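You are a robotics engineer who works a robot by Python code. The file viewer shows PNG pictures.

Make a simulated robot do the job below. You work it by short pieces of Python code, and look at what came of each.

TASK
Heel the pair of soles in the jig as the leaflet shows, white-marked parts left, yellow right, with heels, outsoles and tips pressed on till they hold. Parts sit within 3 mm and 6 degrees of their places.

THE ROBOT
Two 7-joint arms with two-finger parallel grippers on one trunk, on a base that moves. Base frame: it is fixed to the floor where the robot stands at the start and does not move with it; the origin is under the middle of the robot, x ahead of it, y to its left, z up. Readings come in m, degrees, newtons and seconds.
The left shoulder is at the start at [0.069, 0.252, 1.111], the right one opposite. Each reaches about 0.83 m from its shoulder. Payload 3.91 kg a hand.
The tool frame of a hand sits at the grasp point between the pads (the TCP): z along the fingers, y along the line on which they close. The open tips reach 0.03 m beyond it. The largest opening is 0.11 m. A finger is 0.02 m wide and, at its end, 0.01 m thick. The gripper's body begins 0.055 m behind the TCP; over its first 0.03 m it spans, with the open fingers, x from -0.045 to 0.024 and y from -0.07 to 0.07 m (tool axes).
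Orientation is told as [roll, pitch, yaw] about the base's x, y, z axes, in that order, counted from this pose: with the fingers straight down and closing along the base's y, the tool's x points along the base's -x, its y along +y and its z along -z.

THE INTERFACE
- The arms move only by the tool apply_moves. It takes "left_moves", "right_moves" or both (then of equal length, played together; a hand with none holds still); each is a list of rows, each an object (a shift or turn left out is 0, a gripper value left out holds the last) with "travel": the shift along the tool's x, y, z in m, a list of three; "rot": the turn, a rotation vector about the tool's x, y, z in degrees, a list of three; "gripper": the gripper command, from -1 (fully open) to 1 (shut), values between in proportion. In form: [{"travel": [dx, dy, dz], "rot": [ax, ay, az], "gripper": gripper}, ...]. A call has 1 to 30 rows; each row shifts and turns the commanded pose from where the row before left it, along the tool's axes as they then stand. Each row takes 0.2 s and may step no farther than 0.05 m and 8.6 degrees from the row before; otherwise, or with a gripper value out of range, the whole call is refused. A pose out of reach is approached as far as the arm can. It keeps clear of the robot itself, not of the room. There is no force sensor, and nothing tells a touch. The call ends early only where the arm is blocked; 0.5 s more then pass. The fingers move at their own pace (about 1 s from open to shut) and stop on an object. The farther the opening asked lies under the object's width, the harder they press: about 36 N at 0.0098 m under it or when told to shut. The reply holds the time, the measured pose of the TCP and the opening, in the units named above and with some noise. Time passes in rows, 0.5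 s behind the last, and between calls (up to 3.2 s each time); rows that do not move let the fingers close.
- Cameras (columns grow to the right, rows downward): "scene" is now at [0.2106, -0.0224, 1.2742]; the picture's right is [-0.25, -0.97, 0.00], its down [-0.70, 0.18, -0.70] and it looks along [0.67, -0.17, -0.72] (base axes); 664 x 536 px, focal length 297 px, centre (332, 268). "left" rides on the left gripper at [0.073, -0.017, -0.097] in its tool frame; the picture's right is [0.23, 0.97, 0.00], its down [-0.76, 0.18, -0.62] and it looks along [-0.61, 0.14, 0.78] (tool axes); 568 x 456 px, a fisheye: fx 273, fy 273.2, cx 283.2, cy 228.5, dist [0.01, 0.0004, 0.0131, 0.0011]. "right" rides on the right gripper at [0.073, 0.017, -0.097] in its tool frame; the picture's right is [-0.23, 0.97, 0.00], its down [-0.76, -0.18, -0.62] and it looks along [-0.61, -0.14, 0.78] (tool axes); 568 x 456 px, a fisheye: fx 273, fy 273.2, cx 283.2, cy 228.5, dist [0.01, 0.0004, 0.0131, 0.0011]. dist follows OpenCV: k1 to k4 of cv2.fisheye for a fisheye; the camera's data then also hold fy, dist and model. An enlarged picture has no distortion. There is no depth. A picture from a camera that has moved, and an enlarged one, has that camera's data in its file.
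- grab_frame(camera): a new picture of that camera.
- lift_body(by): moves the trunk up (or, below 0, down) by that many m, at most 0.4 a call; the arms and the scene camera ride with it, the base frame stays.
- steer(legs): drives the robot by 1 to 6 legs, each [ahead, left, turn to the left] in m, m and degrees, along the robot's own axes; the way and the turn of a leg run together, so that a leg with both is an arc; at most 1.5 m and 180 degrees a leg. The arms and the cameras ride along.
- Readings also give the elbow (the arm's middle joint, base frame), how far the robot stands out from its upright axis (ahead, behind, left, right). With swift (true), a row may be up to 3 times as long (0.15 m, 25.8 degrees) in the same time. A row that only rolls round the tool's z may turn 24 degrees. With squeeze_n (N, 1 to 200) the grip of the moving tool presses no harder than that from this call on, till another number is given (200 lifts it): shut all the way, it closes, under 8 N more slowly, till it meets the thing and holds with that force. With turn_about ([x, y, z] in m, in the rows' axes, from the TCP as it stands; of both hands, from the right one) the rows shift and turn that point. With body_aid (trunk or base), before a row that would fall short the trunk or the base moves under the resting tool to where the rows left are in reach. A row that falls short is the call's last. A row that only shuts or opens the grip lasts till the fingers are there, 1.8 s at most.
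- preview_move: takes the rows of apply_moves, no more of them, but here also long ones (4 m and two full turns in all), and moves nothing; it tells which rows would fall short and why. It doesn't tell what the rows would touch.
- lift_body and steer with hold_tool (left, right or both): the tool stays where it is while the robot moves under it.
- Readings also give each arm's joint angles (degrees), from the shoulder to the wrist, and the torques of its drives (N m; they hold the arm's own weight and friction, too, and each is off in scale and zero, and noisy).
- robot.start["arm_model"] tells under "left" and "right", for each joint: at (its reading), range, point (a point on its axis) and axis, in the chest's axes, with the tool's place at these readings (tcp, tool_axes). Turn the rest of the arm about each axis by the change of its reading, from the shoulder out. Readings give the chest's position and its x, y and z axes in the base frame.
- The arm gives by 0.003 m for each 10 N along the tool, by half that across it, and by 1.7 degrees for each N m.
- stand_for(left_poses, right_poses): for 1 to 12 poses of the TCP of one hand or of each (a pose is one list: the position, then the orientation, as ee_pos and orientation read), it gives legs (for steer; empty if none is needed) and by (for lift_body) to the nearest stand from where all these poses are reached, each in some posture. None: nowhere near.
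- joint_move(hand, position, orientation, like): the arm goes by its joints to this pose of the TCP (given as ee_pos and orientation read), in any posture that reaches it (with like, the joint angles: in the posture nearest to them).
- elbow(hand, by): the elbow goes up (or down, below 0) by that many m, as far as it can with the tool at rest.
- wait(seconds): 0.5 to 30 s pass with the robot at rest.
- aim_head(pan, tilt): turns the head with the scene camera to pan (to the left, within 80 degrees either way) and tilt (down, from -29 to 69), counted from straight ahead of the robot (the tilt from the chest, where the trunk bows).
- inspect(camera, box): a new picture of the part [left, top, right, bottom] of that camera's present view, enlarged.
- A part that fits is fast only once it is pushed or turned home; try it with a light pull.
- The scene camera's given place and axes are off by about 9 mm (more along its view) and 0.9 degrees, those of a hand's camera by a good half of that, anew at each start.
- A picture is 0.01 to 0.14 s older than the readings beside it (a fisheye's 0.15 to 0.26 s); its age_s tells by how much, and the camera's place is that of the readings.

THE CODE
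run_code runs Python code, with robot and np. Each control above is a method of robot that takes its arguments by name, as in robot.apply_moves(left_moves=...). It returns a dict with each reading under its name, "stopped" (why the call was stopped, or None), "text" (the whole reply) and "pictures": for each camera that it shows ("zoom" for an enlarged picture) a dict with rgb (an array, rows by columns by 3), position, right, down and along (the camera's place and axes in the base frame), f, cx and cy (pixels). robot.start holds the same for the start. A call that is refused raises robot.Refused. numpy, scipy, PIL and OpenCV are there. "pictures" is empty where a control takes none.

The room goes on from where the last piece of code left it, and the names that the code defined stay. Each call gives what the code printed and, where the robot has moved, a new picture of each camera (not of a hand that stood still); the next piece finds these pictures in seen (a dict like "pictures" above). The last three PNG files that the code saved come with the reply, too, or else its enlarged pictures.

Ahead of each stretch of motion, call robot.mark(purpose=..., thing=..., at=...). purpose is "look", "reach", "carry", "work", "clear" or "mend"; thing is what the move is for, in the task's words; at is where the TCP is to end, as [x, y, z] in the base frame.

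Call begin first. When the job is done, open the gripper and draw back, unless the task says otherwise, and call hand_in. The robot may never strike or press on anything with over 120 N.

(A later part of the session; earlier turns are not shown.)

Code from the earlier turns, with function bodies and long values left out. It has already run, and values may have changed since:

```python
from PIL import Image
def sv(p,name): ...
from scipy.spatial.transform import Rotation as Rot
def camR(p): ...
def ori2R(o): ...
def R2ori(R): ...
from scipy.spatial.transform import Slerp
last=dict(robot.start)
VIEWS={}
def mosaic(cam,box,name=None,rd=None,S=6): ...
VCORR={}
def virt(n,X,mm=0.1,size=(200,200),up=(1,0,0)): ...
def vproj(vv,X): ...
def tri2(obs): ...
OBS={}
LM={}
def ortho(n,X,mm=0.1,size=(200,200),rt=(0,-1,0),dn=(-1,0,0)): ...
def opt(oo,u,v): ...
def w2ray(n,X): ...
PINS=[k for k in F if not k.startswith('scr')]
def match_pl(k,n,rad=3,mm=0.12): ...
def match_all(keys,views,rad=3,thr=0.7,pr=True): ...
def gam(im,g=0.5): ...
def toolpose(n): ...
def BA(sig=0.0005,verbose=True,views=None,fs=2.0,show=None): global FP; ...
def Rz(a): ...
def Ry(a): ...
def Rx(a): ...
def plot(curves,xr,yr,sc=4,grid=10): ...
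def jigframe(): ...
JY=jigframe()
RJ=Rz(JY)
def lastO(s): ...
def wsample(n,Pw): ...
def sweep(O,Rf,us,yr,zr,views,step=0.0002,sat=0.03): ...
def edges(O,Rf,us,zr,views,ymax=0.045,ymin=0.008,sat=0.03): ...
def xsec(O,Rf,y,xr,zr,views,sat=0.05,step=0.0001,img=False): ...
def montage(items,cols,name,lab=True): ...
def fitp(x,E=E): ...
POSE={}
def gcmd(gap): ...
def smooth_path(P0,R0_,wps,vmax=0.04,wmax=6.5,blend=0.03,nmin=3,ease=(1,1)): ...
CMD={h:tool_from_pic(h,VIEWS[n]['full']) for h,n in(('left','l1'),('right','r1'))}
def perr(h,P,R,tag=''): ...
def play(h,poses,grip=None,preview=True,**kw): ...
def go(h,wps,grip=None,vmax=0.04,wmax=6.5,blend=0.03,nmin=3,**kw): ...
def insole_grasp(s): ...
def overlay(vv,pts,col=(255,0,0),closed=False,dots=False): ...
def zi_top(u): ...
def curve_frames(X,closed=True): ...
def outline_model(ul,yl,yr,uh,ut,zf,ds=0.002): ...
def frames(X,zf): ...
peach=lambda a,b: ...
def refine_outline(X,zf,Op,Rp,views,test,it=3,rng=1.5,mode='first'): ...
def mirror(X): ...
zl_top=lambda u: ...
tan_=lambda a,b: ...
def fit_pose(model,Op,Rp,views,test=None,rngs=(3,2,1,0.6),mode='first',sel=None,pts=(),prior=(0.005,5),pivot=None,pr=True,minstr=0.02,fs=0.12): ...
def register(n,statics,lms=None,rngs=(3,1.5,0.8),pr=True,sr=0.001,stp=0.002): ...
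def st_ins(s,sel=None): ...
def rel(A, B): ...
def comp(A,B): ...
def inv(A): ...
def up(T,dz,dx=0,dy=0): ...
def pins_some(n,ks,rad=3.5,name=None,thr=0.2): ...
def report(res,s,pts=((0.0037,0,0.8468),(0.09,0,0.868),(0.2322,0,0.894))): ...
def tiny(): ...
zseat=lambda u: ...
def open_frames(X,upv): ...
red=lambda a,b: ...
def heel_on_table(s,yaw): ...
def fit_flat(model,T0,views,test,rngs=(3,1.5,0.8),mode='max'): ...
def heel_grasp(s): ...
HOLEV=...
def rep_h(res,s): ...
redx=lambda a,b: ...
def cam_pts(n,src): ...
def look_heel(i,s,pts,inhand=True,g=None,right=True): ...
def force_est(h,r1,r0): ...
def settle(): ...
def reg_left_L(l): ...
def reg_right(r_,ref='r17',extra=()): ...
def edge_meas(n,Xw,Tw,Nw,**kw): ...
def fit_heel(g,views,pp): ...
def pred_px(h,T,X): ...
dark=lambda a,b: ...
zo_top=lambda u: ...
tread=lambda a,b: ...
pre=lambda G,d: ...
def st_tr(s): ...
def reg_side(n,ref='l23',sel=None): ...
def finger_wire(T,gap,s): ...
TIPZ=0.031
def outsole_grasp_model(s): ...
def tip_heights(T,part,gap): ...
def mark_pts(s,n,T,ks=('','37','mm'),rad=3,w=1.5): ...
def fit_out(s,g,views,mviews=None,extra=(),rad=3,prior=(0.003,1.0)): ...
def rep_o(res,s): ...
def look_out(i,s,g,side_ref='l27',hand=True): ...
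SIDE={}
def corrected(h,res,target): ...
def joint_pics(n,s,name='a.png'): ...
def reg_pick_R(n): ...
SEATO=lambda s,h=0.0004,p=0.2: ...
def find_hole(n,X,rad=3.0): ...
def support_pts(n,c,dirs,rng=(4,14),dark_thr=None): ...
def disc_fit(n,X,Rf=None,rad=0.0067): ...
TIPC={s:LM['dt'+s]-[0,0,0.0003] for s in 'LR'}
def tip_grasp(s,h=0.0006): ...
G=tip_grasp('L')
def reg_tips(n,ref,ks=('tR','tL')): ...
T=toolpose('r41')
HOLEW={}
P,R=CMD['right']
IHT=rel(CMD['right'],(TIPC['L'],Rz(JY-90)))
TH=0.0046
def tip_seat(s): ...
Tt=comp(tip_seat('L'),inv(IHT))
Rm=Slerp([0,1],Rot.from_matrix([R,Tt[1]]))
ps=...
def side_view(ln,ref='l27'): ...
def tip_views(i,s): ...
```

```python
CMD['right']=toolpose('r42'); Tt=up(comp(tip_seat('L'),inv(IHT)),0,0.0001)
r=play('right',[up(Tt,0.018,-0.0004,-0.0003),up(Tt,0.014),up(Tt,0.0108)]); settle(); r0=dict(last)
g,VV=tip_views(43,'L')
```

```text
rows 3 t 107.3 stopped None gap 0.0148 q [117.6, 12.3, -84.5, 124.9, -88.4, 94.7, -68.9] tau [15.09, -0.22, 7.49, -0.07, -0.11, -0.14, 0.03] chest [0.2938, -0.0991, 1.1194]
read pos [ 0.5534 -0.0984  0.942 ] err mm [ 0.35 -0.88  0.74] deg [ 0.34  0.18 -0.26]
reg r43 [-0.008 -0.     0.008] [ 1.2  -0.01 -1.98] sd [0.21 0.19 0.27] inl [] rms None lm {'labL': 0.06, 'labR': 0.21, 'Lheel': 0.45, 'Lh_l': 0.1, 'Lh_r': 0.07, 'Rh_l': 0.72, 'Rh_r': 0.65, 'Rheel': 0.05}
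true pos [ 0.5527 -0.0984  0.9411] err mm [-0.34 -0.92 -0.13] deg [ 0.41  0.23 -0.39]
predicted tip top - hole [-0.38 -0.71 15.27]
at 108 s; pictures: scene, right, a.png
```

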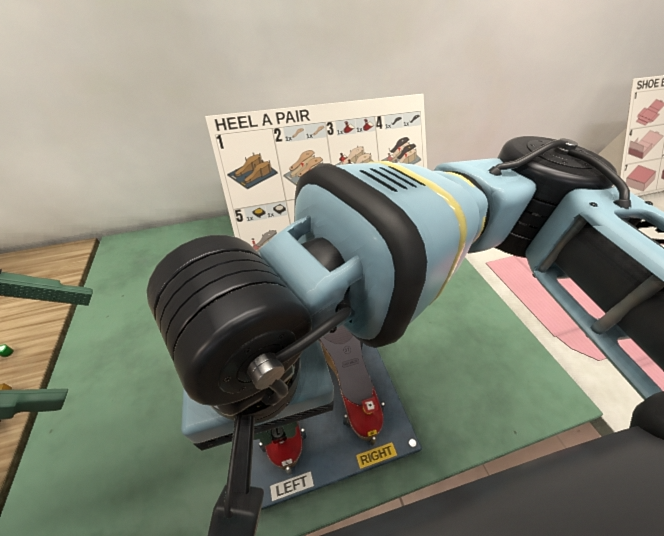

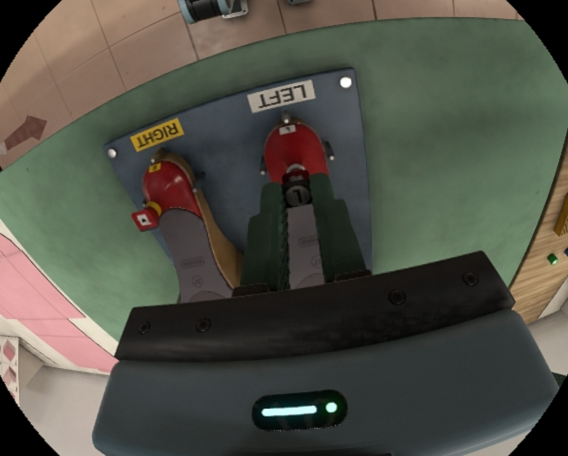

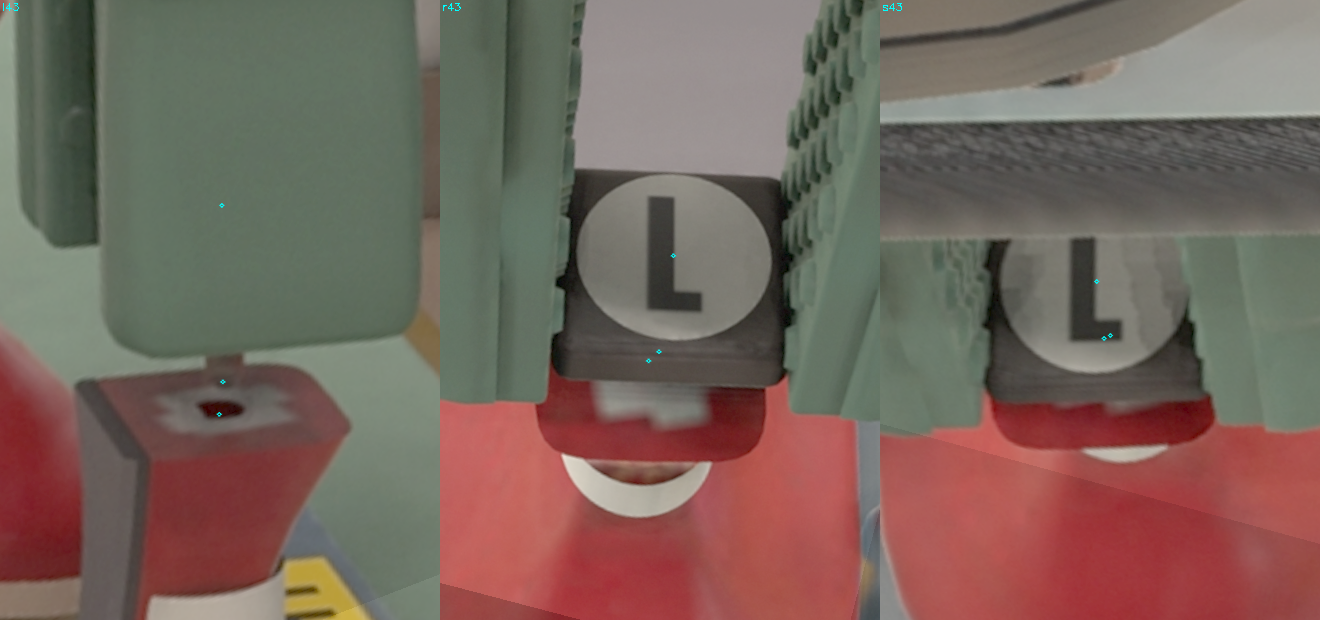

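```python
CMD['right']=toolpose('r43'); Tt=up(comp(tip_seat('L'),inv(IHT)),0,0.0001,-0.0001)
r=play('right',[up(Tt,0.0098),up(Tt,0.007),up(Tt,0.004)]); settle(); print('F',force_est('right',last,r0))
g,VV=tip_views(44,'L')
```

```text
rows 3 t 108.7 stopped None gap 0.0148 q [117.5, 11.6, -85.1, 124.6, -89.1, 94.9, -69.1] tau [13.25, -1.0, 4.66, -0.2, -0.07, -0.23, -0.02] chest [0.2933, -0.0992, 1.1195]
read pos [ 0.5527 -0.0963  0.9395] err mm [-0.35  1.32  5.04] deg [-0.34 -0.24  0.13]
F [ 0.1  0.7 -9.6]
reg r44 [-0.003  0.002 -0.004] [-0.73 -0.43 -1.49] sd [0.2  0.18 0.25] inl [] rms None lm {'labL': 0.08, 'labR': 0.17, 'Lheel': 0.42, 'Lh_l': 0.03, 'Lh_r': 0.07, 'Rh_l': 0.74, 'Rh_r': 0.51, 'Rheel': 0.01}
true pos [ 0.5523 -0.097   0.9375] err mm [-0.74  0.63  3.02] deg [-0.2  -0.25  0.15]
predicted tip top - hole [-0.5   0.46 11.63]
at 109 s; pictures: scene, right, a.png
```

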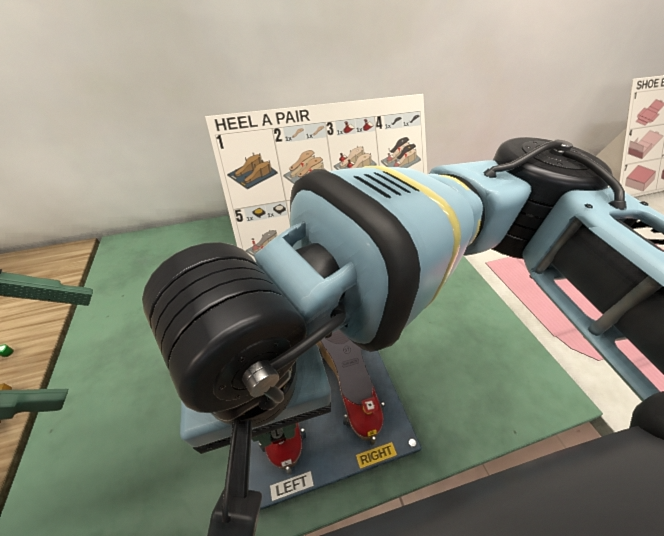

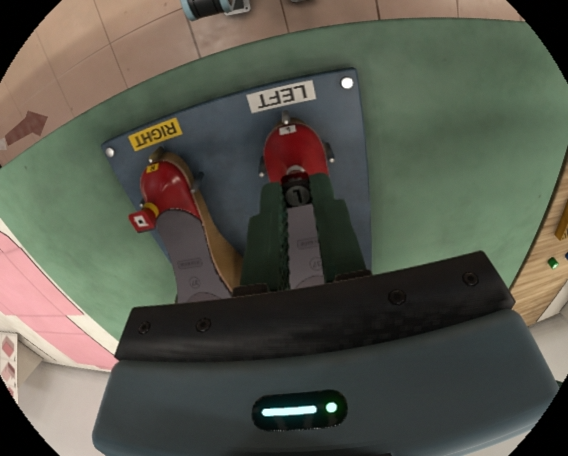

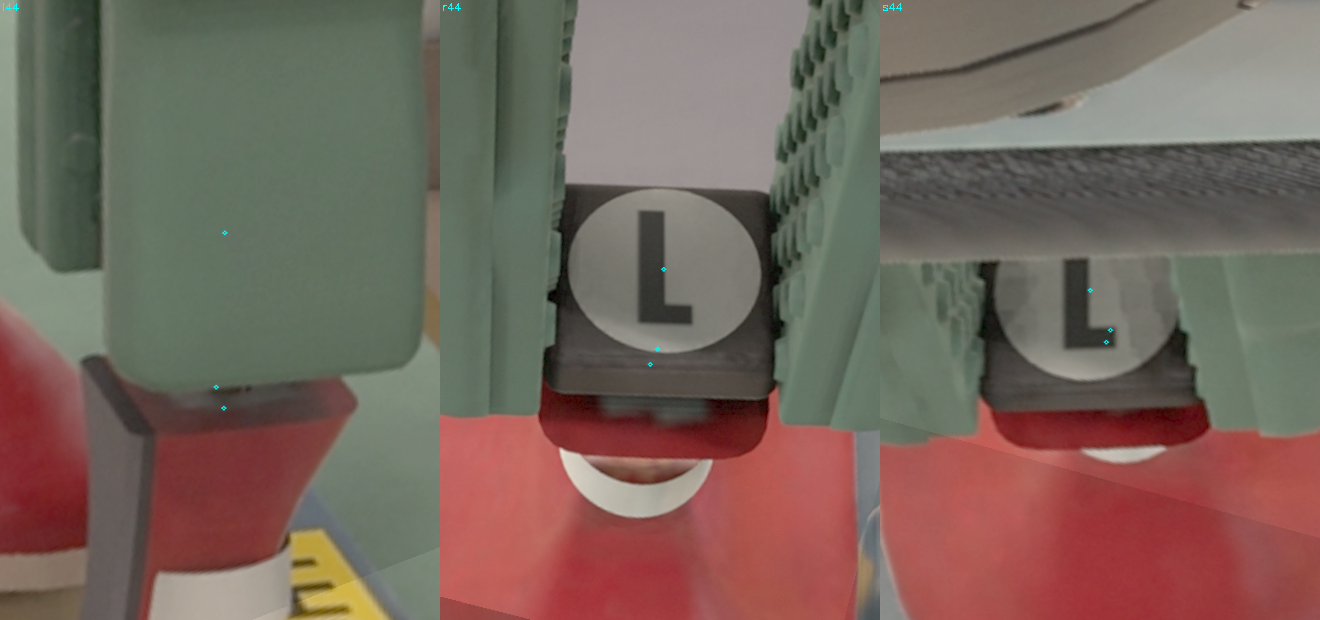

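```python
robot.mark(purpose='work',thing='white-marked tip',at=[float(x) for x in Tt[0]])
r=play('right',[up(Tt,0.002,0.0008,-0.0003),up(Tt,-0.0005,0.0011,-0.0003),up(Tt,-0.003,0.0012,-0.0003)]); settle(); print('F',force_est('right',last,r0))
g,VV=tip_views(45,'L')
```

```text
rows 3 t 110.2 stopped None gap 0.0148 q [117.0, 11.7, -85.6, 124.6, -89.7, 94.6, -69.4] tau [11.65, 0.15, 3.33, -1.28, -0.75, -0.14, 0.0] chest [0.2945, -0.1006, 1.119]
read pos [ 0.5525 -0.0968  0.9352] err mm [-1.76  1.07  7.74] deg [-0.35 -0.14  0.13]
F [  2.7   1.3 -16.1]
reg r45 [ 0.005 -0.001 -0.018] [ 0.12  0.31 -2.47] sd [0.2  0.18 0.25] inl [] rms None lm {'labL': 0.08, 'labR': 0.11, 'Lheel': 0.44, 'Lh_l': 0.03, 'Lh_r': 0.08, 'Rh_l': 0.71, 'Rh_r': 0.71, 'Rheel': 0.06}
true pos [ 0.5526 -0.097   0.9327] err mm [-1.67  0.91  5.23] deg [-0.21 -0.08  0.23]
predicted tip top - hole [-0.3   0.48  6.83]
at 111 s; pictures: scene, right, a.png
```

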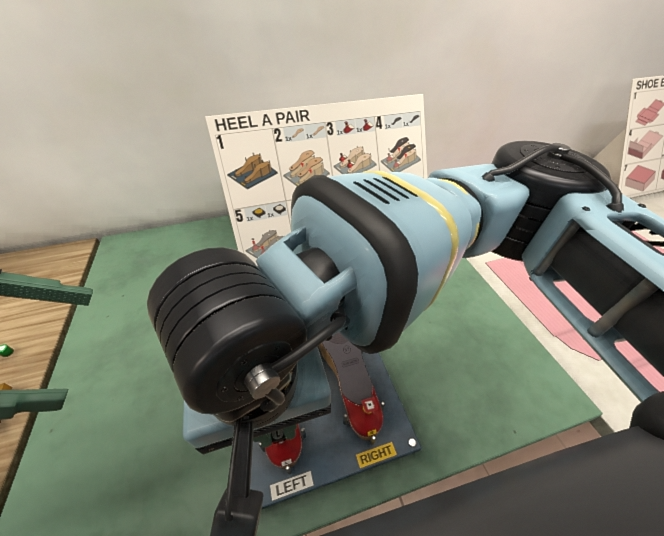

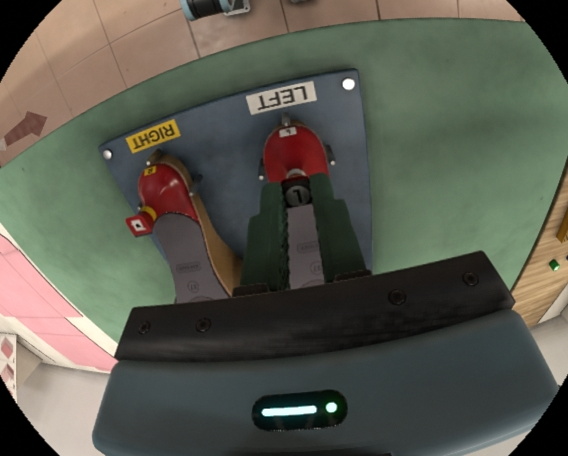

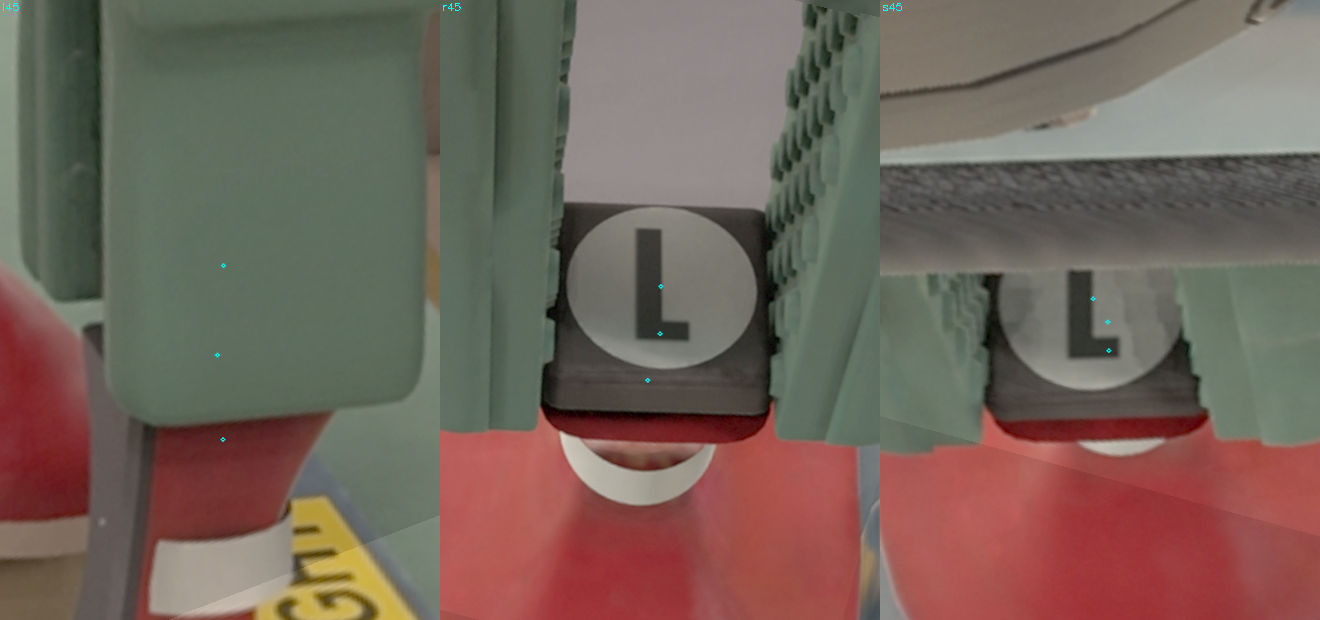

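```python
r=play('right',[up(Tt,-0.006,0.0014,-0.0003),up(Tt,-0.009,0.0016,-0.0003),up(Tt,-0.012,0.0018,-0.0003)]); settle(); print('F',force_est('right',last,r0))
g,VV=tip_views(46,'L')
```

```text
rows 3 t 111.5 stopped None gap 0.0148 q [116.7, 11.8, -85.8, 124.5, -90.2, 94.4, -69.5] tau [6.93, -0.1, -2.69, -1.91, -1.27, -0.15, -0.03] chest [0.2916, -0.1003, 1.1196]
read pos [ 0.5528 -0.0966  0.9332] err mm [-2.06  1.25 14.74] deg [ 0.06 -0.23  0.24]
F [  4.4   3.  -35.6]
reg r46 [ 0.     0.001 -0.007] [-0.49 -0.09 -1.  ] sd [0.2  0.17 0.24] inl [] rms None lm {'labL': 0.11, 'labR': 0.13, 'Lheel': 0.44, 'Lh_l': 0.03, 'Lh_r': 0.07, 'Rh_l': 0.71, 'Rh_r': 0.77, 'Rheel': 0.02}
true pos [ 0.5525 -0.0971  0.9311] err mm [-2.32  0.7  12.66] deg [ 0.01 -0.17  0.26]
predicted tip top - hole [-0.32  0.39  5.26]
at 112 s; pictures: scene, a.png
```

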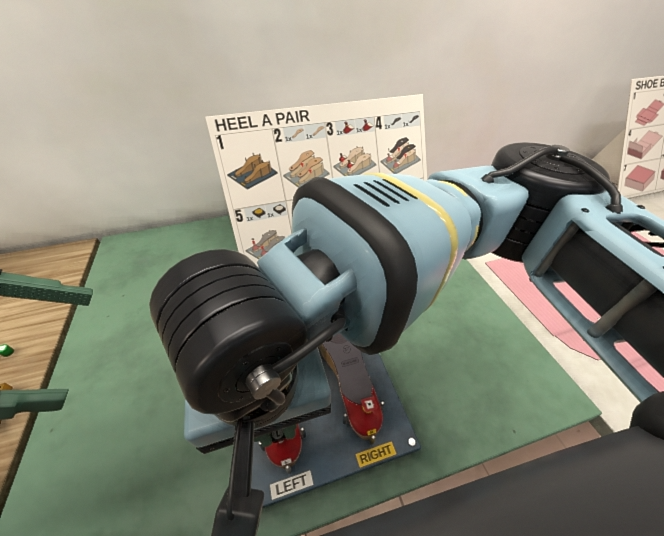

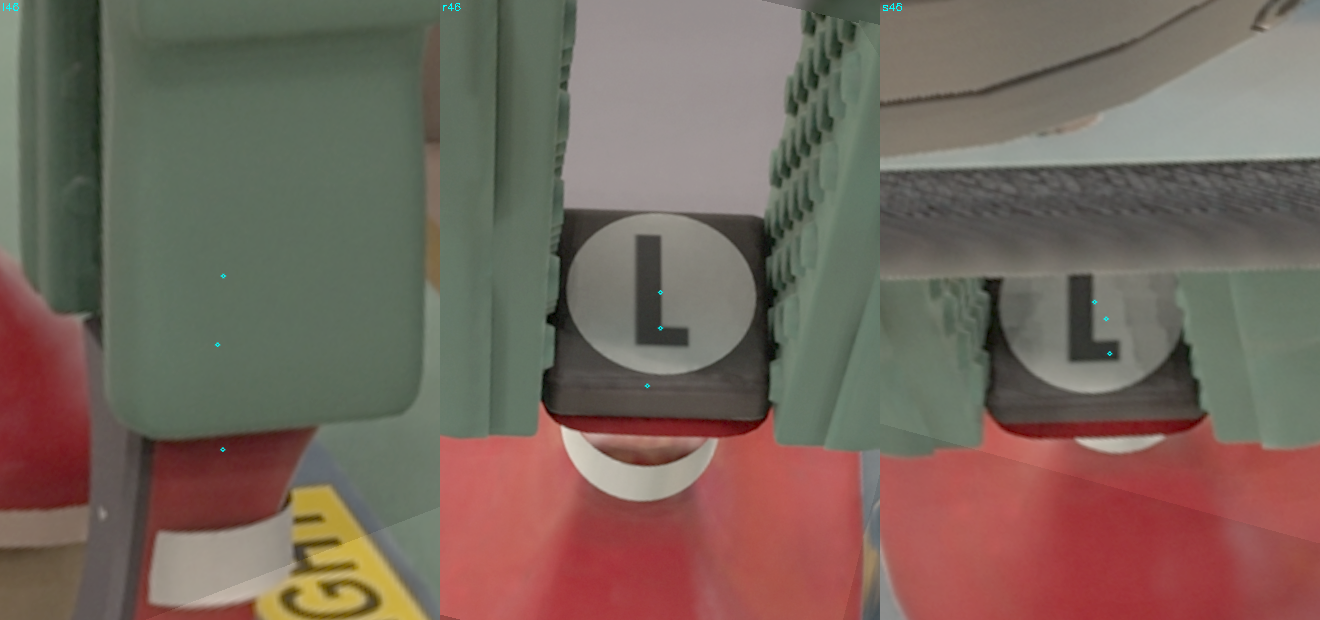

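```python
r=play('right',[up(Tt,-0.006,0.001),up(Tt,0.0,0.0003),up(Tt,0.004,0.0)]); settle(); print('F',force_est('right',last,r0))
g,VV=tip_views(47,'L')
its=[(gam(virt(n,HOLEW['L']+RJ@[0.01,0,-0.022],0.16,(560,480),up=(0,0,1))['rgb'],0.6),n) for n in('l46','l47')]; montage(its,2,'b.png')
```

```text
rows 3 t 113.0 stopped None gap 0.0148 q [117.0, 11.6, -85.5, 124.5, -89.6, 94.8, -69.3] tau [15.73, -0.25, 7.66, -0.48, -0.14, 0.01, 0.03] chest [0.2937, -0.099, 1.1188]
read pos [ 0.553  -0.0972  0.934 ] err mm [-0.05  0.42 -0.46] deg [-0.25 -0.04  0.23]
F [ 0.4 -1.3 -0.4]
reg r47 [-0.008  0.    -0.002] [ 1.51 -0.48 -1.36] sd [0.21 0.2  0.28] inl [] rms None lm {'labL': 0.1, 'labR': 0.19, 'Lheel': 0.31, 'Lh_l': 0.06, 'Lh_r': 0.1, 'Rh_l': 0.72, 'Rh_r': 0.42, 'Rheel': 0.03}
true pos [ 0.5531 -0.0968  0.9334] err mm [ 0.03  0.86 -1.08] deg [-0.17 -0.15  0.18]
predicted tip top - hole [0.23 0.68 7.52]
at 113 s; pictures: scene, a.png, b.png
```

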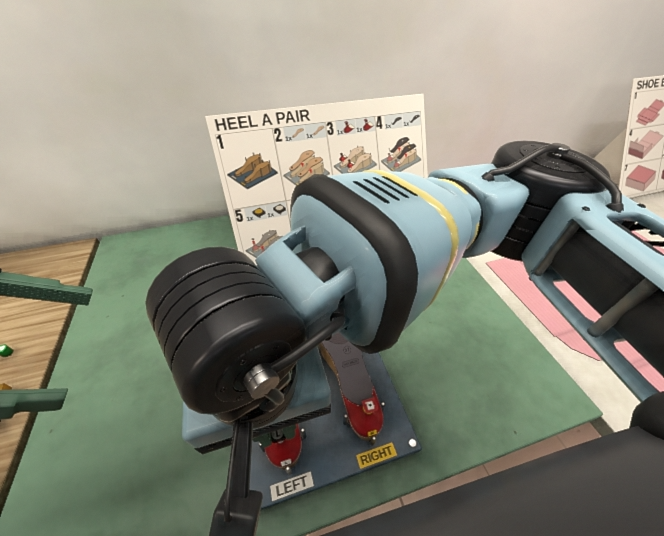

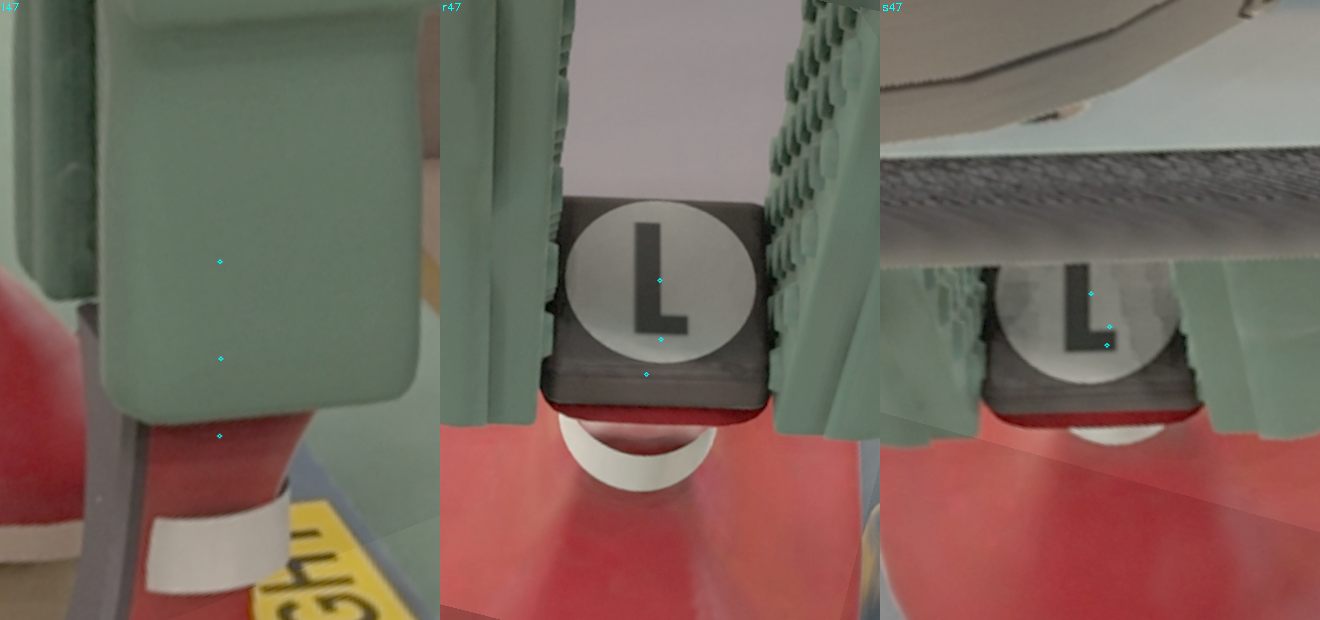

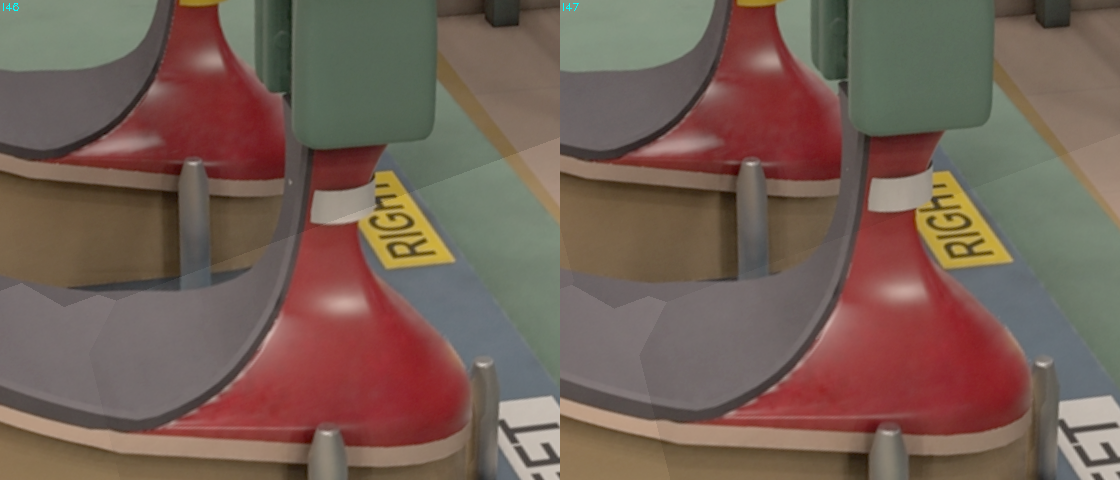

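```python
r=play('right',[up(Tt,0.002,0.0,-0.0003),up(Tt,0.0003,0.0,-0.0005)])
robot.mark(purpose='clear',thing='white-marked tip',at=[float(x) for x in Tt[0]+[0,0,0.04]])
r=play('right',[CMD['right']],grip=gcmd(0.034))
G=tip_grasp('R'); print(G[0])
robot.mark(purpose='reach',thing='yellow-marked tip',at=[float(x) for x in G[0]])
P,R=CMD['right']; Rm=Slerp([0,1],Rot.from_matrix([R,G[1]]))
ps=smooth_path(P,R,[(P+[0,0,0.045],R),(np.r_[G[0][0]-0.02,G[0][1]+0.015,0.965],Rm(0.96).as_matrix()),pre(G,0.017)],vmax=0.044,wmax=8.2,blend=0.025)
r=play('right',ps); settle()
side_view('l48'); mosaic('scene',[225,270,425,515],'s48'); VIEWS['s48']['tiles']+=mosaic('scene',[365,195,475,283])['tiles']; mosaic('right',[225,40,330,240],'r48')
pins_some('s48',PINS,rad=2); match_all(['labL','labR'],['s48'],pr=False); register('s48',[],pr=False)
montage([(gam(virt('l48',HOLEW['L'],0.07,(560,480),up=(0,0,1))['rgb'],0.5),'side'),(gam(virt('s48',HOLEW['L'],0.07,(560,480),up=RJ[:,0])['rgb'],0.6),'top')],2,'a.png')
```

```text
rows 2 t 114.0 stopped None gap 0.0148 q [116.8, 11.7, -85.7, 124.6, -90.1, 94.6, -69.2] tau [13.81, -0.49, 6.21, -0.74, -0.18, -0.12, -0.06] chest [0.2933, -0.0991, 1.119]
read pos [ 0.5534 -0.0973  0.9329] err mm [0.33 0.82 2.14] deg [-0.34 -0.24  0.13]
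rows 1 t 114.6 stopped None gap 0.0341 q [116.7, 11.7, -86.0, 124.6, -90.3, 94.5, -69.2] tau [14.96, -0.67, 7.25, -0.45, -0.05, -0.04, -0.06] chest [0.2936, -0.0991, 1.1189]
read pos [ 0.5526 -0.0961  0.9311] err mm [-0.47  2.02  0.34] deg [-0.34 -0.24  0.13]
[ 0.839  -0.3626  0.8767]
rows 16 t 118.2 stopped None gap 0.0341 q [113.6, 39.0, -85.8, 80.1, -94.6, 90.3, -51.6] tau [20.13, 0.45, 7.53, 0.45, -0.14, -0.08, 0.06] chest [0.2936, -0.1, 1.1206]
read pos [ 0.8395 -0.3616  0.8944] err mm [0.53 1.02 0.68] deg [-0.4  -0.02  0.52]
at 119 s; pictures: scene, right, a.png
```

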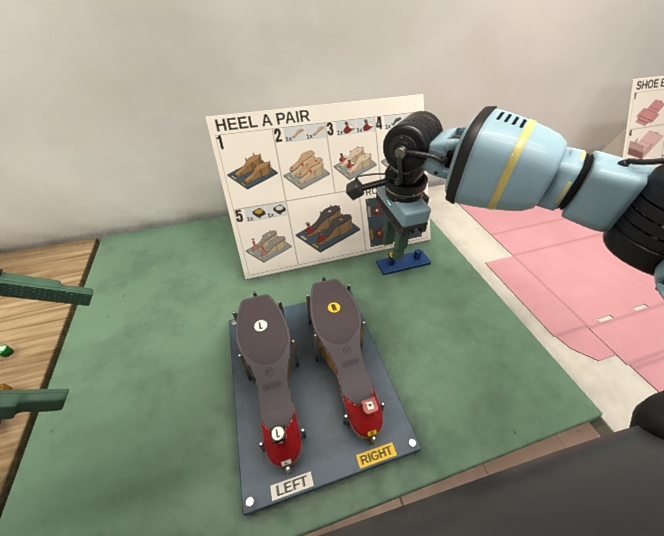

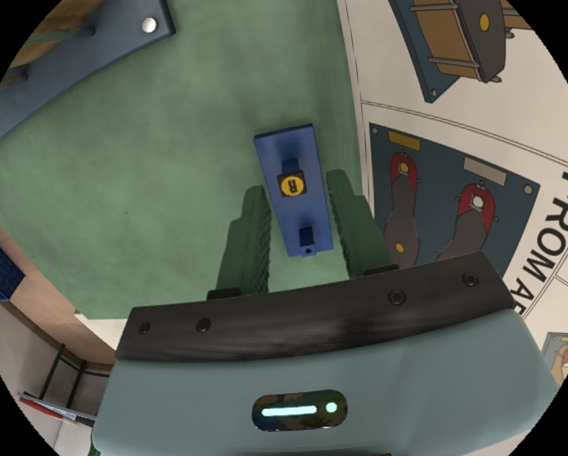

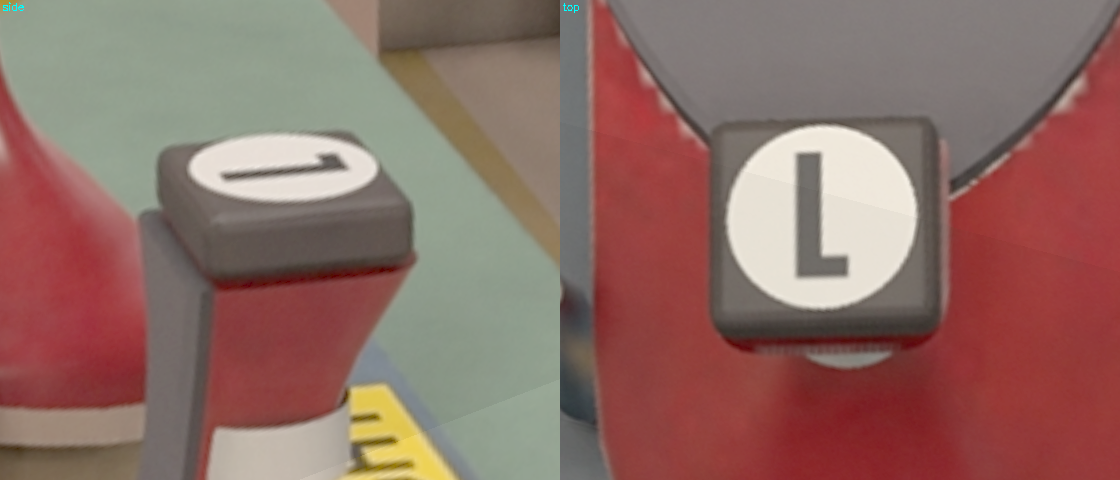

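```python
VIEWS['r48']['tiles']+=mosaic('right',[262,190,356,284])['tiles']
VCORR['r48']=VCORR['r41'].copy()
PL_=LM['dtL']-[0,0,0.005]
for it in range(2):
    X,rad=disc_fit('r48',LM['dtR']); OBS['dtR','r48']=w2ray('r48',X); print('dia',rad*2000); register('r48',[],sr=0.0005,stp=0.003,pr=False)
# stand corners and post as landmarks from the two earlier close views
oo=ortho('r48',PL_,0.05,(400,400),rt=-RJ[:,1],dn=-RJ[:,0]); o2=ortho('s48',PL_,0.05,(400,400),rt=-RJ[:,1],dn=-RJ[:,0])
montage([(gam(oo['rgb'],0.5),'r'),(gam(o2['rgb'],0.5),'s')],2,'a.png')
T=toolpose('r48'); its=[]
for s in(1,-1):
    W=finger_wire(T,0.034,s)+T[1][:,2]*0.001; vv=virt('s48',W[1:3].mean(0)+[0,0,0.003],0.1,(400,330),up=(0,0,1)); vv['rgb']=gam(vv['rgb'],0.6); its.append((overlay(vv,W,(255,0,0)),f'{s}'))
montage(its,2,'b.png'); perr('right',*T,'true')
ob=[(n,w2ray(n,disc_fit(n,HOLEW['L']+[0,0,0.005])[0])) for n in('s48','l48')]; X,e=tri2(ob); print('L disc',X,e,(X-HOLEW['L'])@RJ*1000)
```

```text
dia 13.009116750857508
dia 13.277426658741101
true pos [ 0.8418 -0.3588  0.8942] err mm [2.79 3.82 0.49] deg [-0.5  -0.13  0.54]
L disc [ 0.5534 -0.0966  0.9047] [0.02, 0.02] [0.025  0.8399 5.7711]
at 119 s; pictures: a.png, b.png
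```

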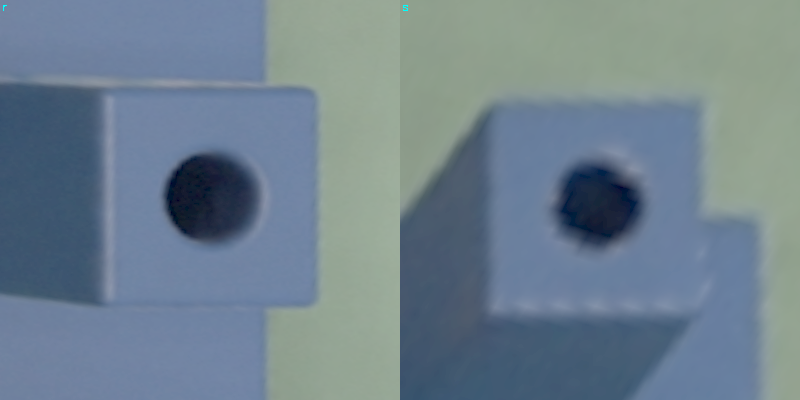

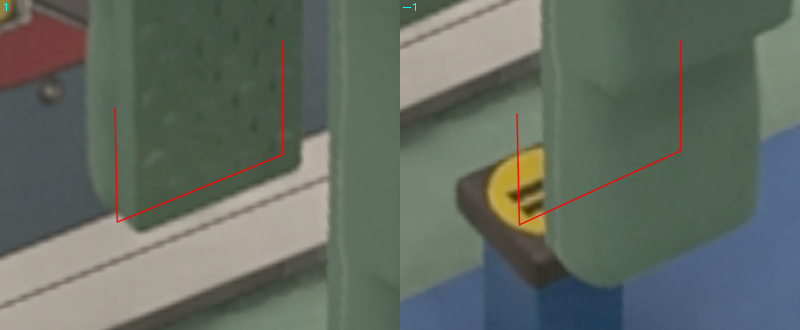

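```python
LM['postL']=LM['dtL']-[0,0,0.0053]; OBS['postL','r48']=w2ray('r48',opt(oo,212,196))
register('r48',[],sr=0.0007,stp=0.004); X,rad=disc_fit('r48',LM['dtR']); OBS['dtR','r48']=w2ray('r48',X); print('dia',rad*2000); register('r48',[],sr=0.0007,stp=0.004)
T=toolpose('r48'); perr('right',*T,'true')
W=finger_wire(T,0.034,1)+T[1][:,2]*0.001; print(vproj(virt('s48',(finger_wire((T[0]-(VCORR['r48'][3:]*0),T[1]),0.034,1)[1:3].mean(0)),0.1,(10,10)),W[1:3]).round(1))
vv=virt('s48',W[1:3].mean(0)+[0,0,0.003],0.1,(400,330),up=(0,0,1)); vv['rgb']=gam(vv['rgb'],0.6); Image.fromarray(overlay(vv,W,(255,0,0))).save('b.png')
TH=0.005
def tip_grasp(s,h=0.0009): return TIPC[s]+[0,0,-TH+h+TIPZ],ori2R([0,0,JY-90])
G=tip_grasp('R'); CMD['right']=T
r=go('right',[G],vmax=0.008); settle()
mosaic('right',[250,140,350,285],'r49'); VCORR['r49']=VCORR['r48'].copy()
X,rad=disc_fit('r49',LM['dtR']); OBS['dtR','r49']=w2ray('r49',X); register('r49',[],sr=0.0005,stp=0.003,pr=False)
oo=ortho('r49',LM['postL'],0.05,(400,400),rt=-RJ[:,1],dn=-RJ[:,0]); sv({'rgb':gam(oo['rgb'],0.5)},'a.png')
X,rad=disc_fit('r49',LM['dtR']); print('dia',rad*2000)
```

```text
reg r48 [ 0.     0.    -0.001] [ 1.86 -1.23 -2.32] sd [0.25 0.48 0.63] inl [] rms None lm {'dtR': 0.09, 'postL': 0.08}
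dia 13.07525890447778
reg r48 [ 0.     0.    -0.001] [ 1.86 -1.23 -2.32] sd [0.25 0.48 0.63] inl [] rms None lm {'dtR': 0.09, 'postL': 0.08}
true pos [ 0.8415 -0.3601  0.892 ] err mm [ 2.57  2.55 -1.73] deg [-0.5  -0.13  0.54]
[[-85.4 -16.9]
 [ 84.8  38.1]]
rows 4 t 119.8 stopped None gap 0.0341 q [112.1, 39.8, -86.0, 80.8, -95.3, 88.5, -51.2] tau [20.11, 0.61, 7.76, 0.45, -0.11, -0.12, 0.02] chest [0.2936, -0.1, 1.1206]
read pos [ 0.8358 -0.3624  0.88  ] err mm [-3.17  0.22  3.38] deg [ 0.   -0.1   0.02]
dia 13.3085747925291
at 120 s; pictures: scene, right, b.png, a.png
```

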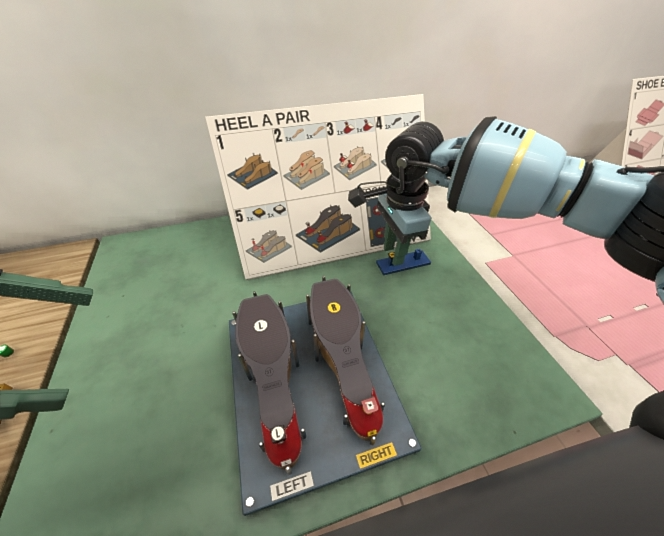

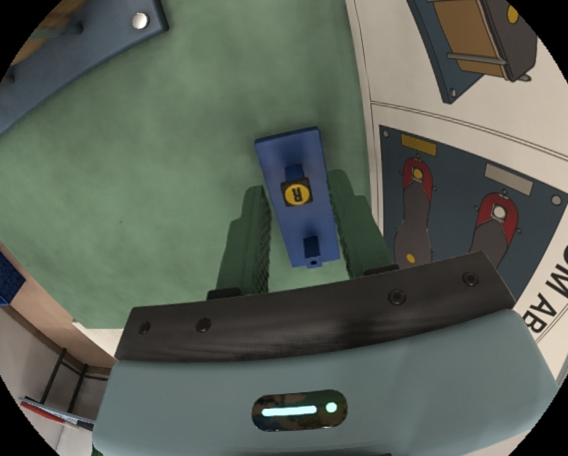

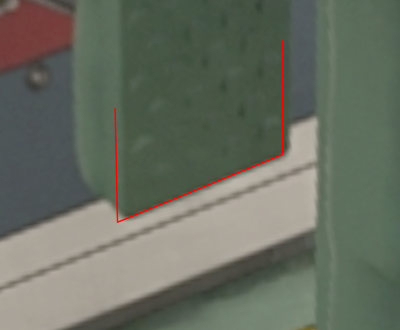

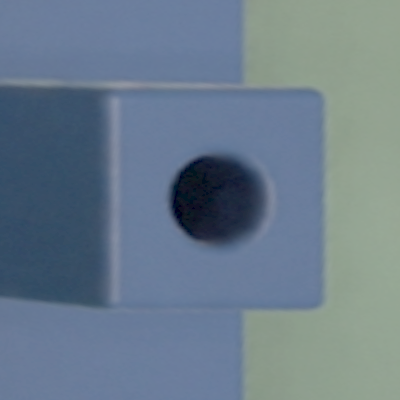

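```python
OBS['postL','r49']=w2ray('r49',opt(oo,218,198)); register('r49',[],sr=0.0007,stp=0.004)
X,rad=disc_fit('r49',LM['dtR']); OBS['dtR','r49']=w2ray('r49',X); print('dia',rad*2000); register('r49',[],sr=0.0007,stp=0.004)
T=toolpose('r49'); perr('right',*T,'true')
print('tip centre in tool',T[1].T@(TIPC['R']-T[0])*1000,'fingertips above the bottom',(T[0][2]-TIPZ-TIPC['R'][2]+TH)*1000); tiny()
```

```text
reg r49 [ 0.    -0.    -0.001] [ 2.54 -0.06 -2.78] sd [0.14 0.47 0.59] inl [] rms None lm {'dtR': 0.05, 'postL': 0.05}
dia 13.09503343640168
reg r49 [ 0.    -0.    -0.001] [ 2.54 -0.07 -2.79] sd [0.13 0.47 0.59] inl [] rms None lm {'dtR': 0.05, 'postL': 0.05}
true pos [ 0.839  -0.3627  0.8778] err mm [ 0.03 -0.08  1.19] deg [ 0.02 -0.3  -0.01]
tip centre in tool [ 0.0722 -0.1772 28.0881] fingertips above the bottom 2.0886021802872756
at 120 s; pictures: none, as the robot has not moved
```

```python
X=POSE['iR'][0]+POSE['iR'][1]@HOLEV+[0,0,0.0004]; p,info=find_hole('s48',X); HOLEW['R']=p; print(p,((p-X)@RJ*1000).round(2),np.round(info,2))
CMD['right']=T; T=(T[0]+[0,0,-0.001],T[1])
r=play('right',[T,T],grip={1:1.0})
mosaic('right',[250,140,350,285],'r50'); P,R=CMD['right']
IHT=rel(CMD['right'],(TIPC['R'],Rz(JY-90)))
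Tt=comp(tip_seat('R'),inv(IHT)); print(Tt[0],R2ori(Tt[1]))
robot.mark(purpose='carry',thing='yellow-marked tip',at=[float(x) for x in Tt[0]])
Rm=Slerp([0,1],Rot.from_matrix([R,Tt[1]]))
ps=[(P+[0,0,0.003],R),(P+[0,0,0.009],R),(P+[0,0,0.019],R)]
ps+=smooth_path(*ps[-1],[(P+[-0.003,0,0.05],R),(P+[-0.04,0.02,0.10],Rm(0.2).as_matrix()),up(Tt,0.05,0.008,-0.006),up(Tt,0.0135,0.0015,0.001)],vmax=0.04,wmax=8.2,blend=0.025)[1:]
r=play('right',ps); settle()
g,VV=tip_views(51,'R')
```

```text
[ 0.5573 -0.2072  0.8991] [-0.07 -0.69  0.  ] [9.4 3.7 3. ]
rows 2 t 121.4 stopped None gap 0.0149 q [112.0, 39.6, -85.9, 80.4, -95.1, 88.7, -51.0] tau [19.94, -0.18, 7.79, -0.01, -0.01, -0.04, -0.02] chest [0.2936, -0.1, 1.1206]
read pos [ 0.8383 -0.3612  0.8793] err mm [-0.7   1.49  2.49] deg [ 0.07  0.41 -0.27]
[ 0.5574 -0.2072  0.9312] [0.3053 0.0126 2.0718]
rows 18 t 125.4 stopped None gap 0.0149 q [117.6, 33.5, -81.5, 137.4, -84.8, 95.4, -77.5] tau [14.8, -1.25, 6.44, -1.31, -0.11, -0.03, 0.0] chest [0.294, -0.0995, 1.1181]
read pos [ 0.5589 -0.2054  0.9496] err mm [0.08 0.72 4.9 ] deg [ 0.28  0.6  -0.37]
reg r51 [-0.006  0.     0.015] [ 0.42 -0.84 -1.87] sd [0.2  0.19 0.25] inl [] rms None lm {'labL': 0.1, 'labR': 0.04, 'Lheel': 0.12, 'Lh_l': 0.13, 'Lh_r': 0.08, 'Rh_l': 0.07, 'Rh_r': 0.03, 'Rheel': 0.19}
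true pos [ 0.5588 -0.2067  0.9478] err mm [-0.06 -0.58  3.14] deg [ 0.26  0.58 -0.45]
predicted tip top - hole [ 1.15  0.56 21.64]
at 126 s; pictures: scene, right, a.png
```

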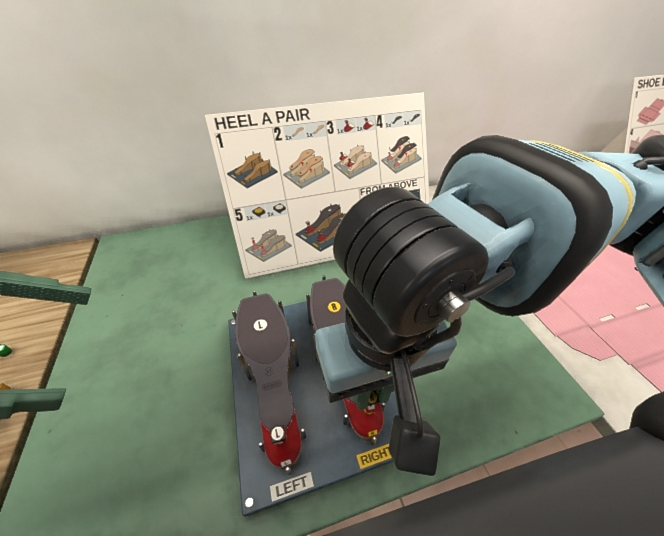

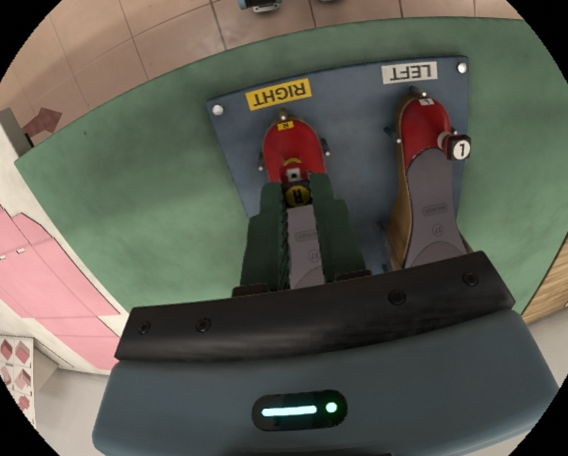

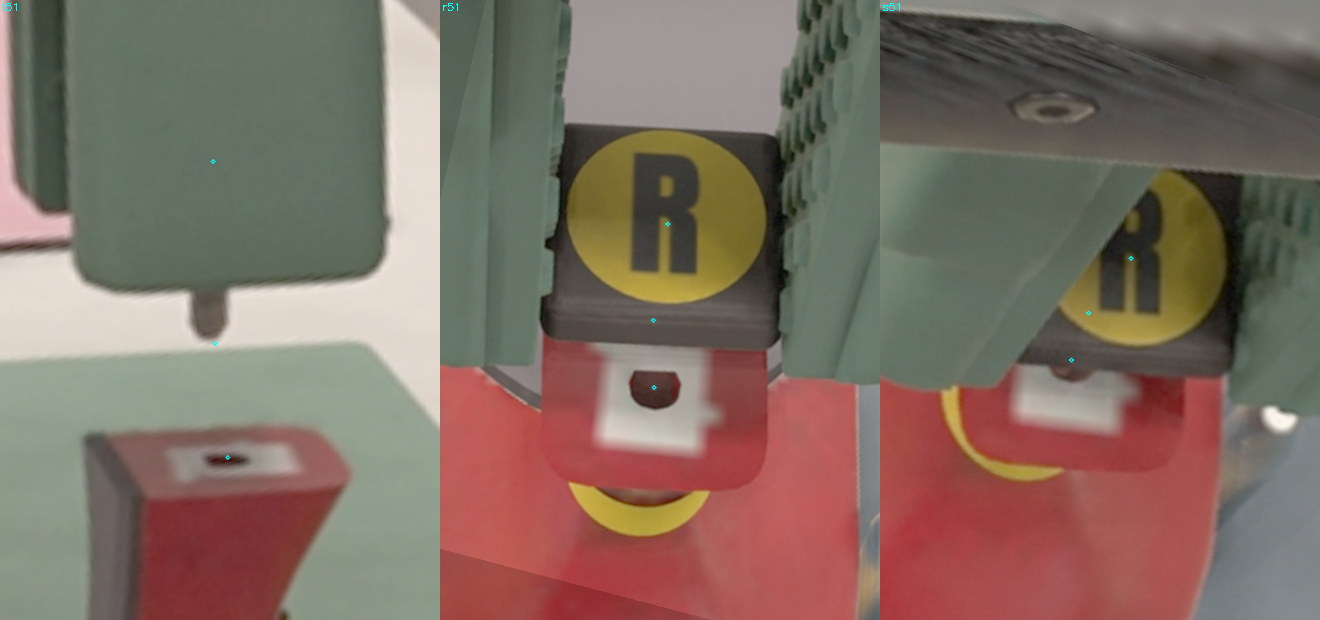

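```python
CMD['right']=toolpose('r51'); IHT=rel(CMD['right'],up(g,0.0006,0.00035,0.00005)); Tt=up(comp(tip_seat('R'),inv(IHT)),0,0.0001)
r=play('right',[up(Tt,0.0145,0.0003,0.0001),up(Tt,0.0118,0.0001),up(Tt,0.0098,0.0001)]); settle(); r0=dict(last)
g,VV=tip_views(52,'R')
```

```text
rows 3 t 126.9 stopped None gap 0.0149 q [117.0, 33.5, -82.4, 138.2, -86.7, 95.3, -77.6] tau [13.87, -1.1, 6.09, -0.73, -0.13, -0.11, 0.01] chest [0.294, -0.0995, 1.118]
read pos [ 0.5564 -0.2061  0.9424] err mm [-0.82  1.13  2.01] deg [-0.1  -0.12  0.43]
reg r52 [ 0.003 -0.002 -0.022] [ 0.93 -2.36 -1.96] sd [0.19 0.19 0.24] inl [] rms None lm {'labL': 0.13, 'labR': 0.07, 'Lheel': 0.08, 'Lh_l': 0.12, 'Lh_r': 0.07, 'Rh_l': 0.05, 'Rh_r': 0.07, 'Rheel': 0.61}
true pos [ 0.5572 -0.2072  0.9405] err mm [-0.03  0.04  0.09] deg [ 0.09 -0.14  0.43]
predicted tip top - hole [ 0.24  0.08 14.89]
at 127 s; pictures: scene, right, a.png
```

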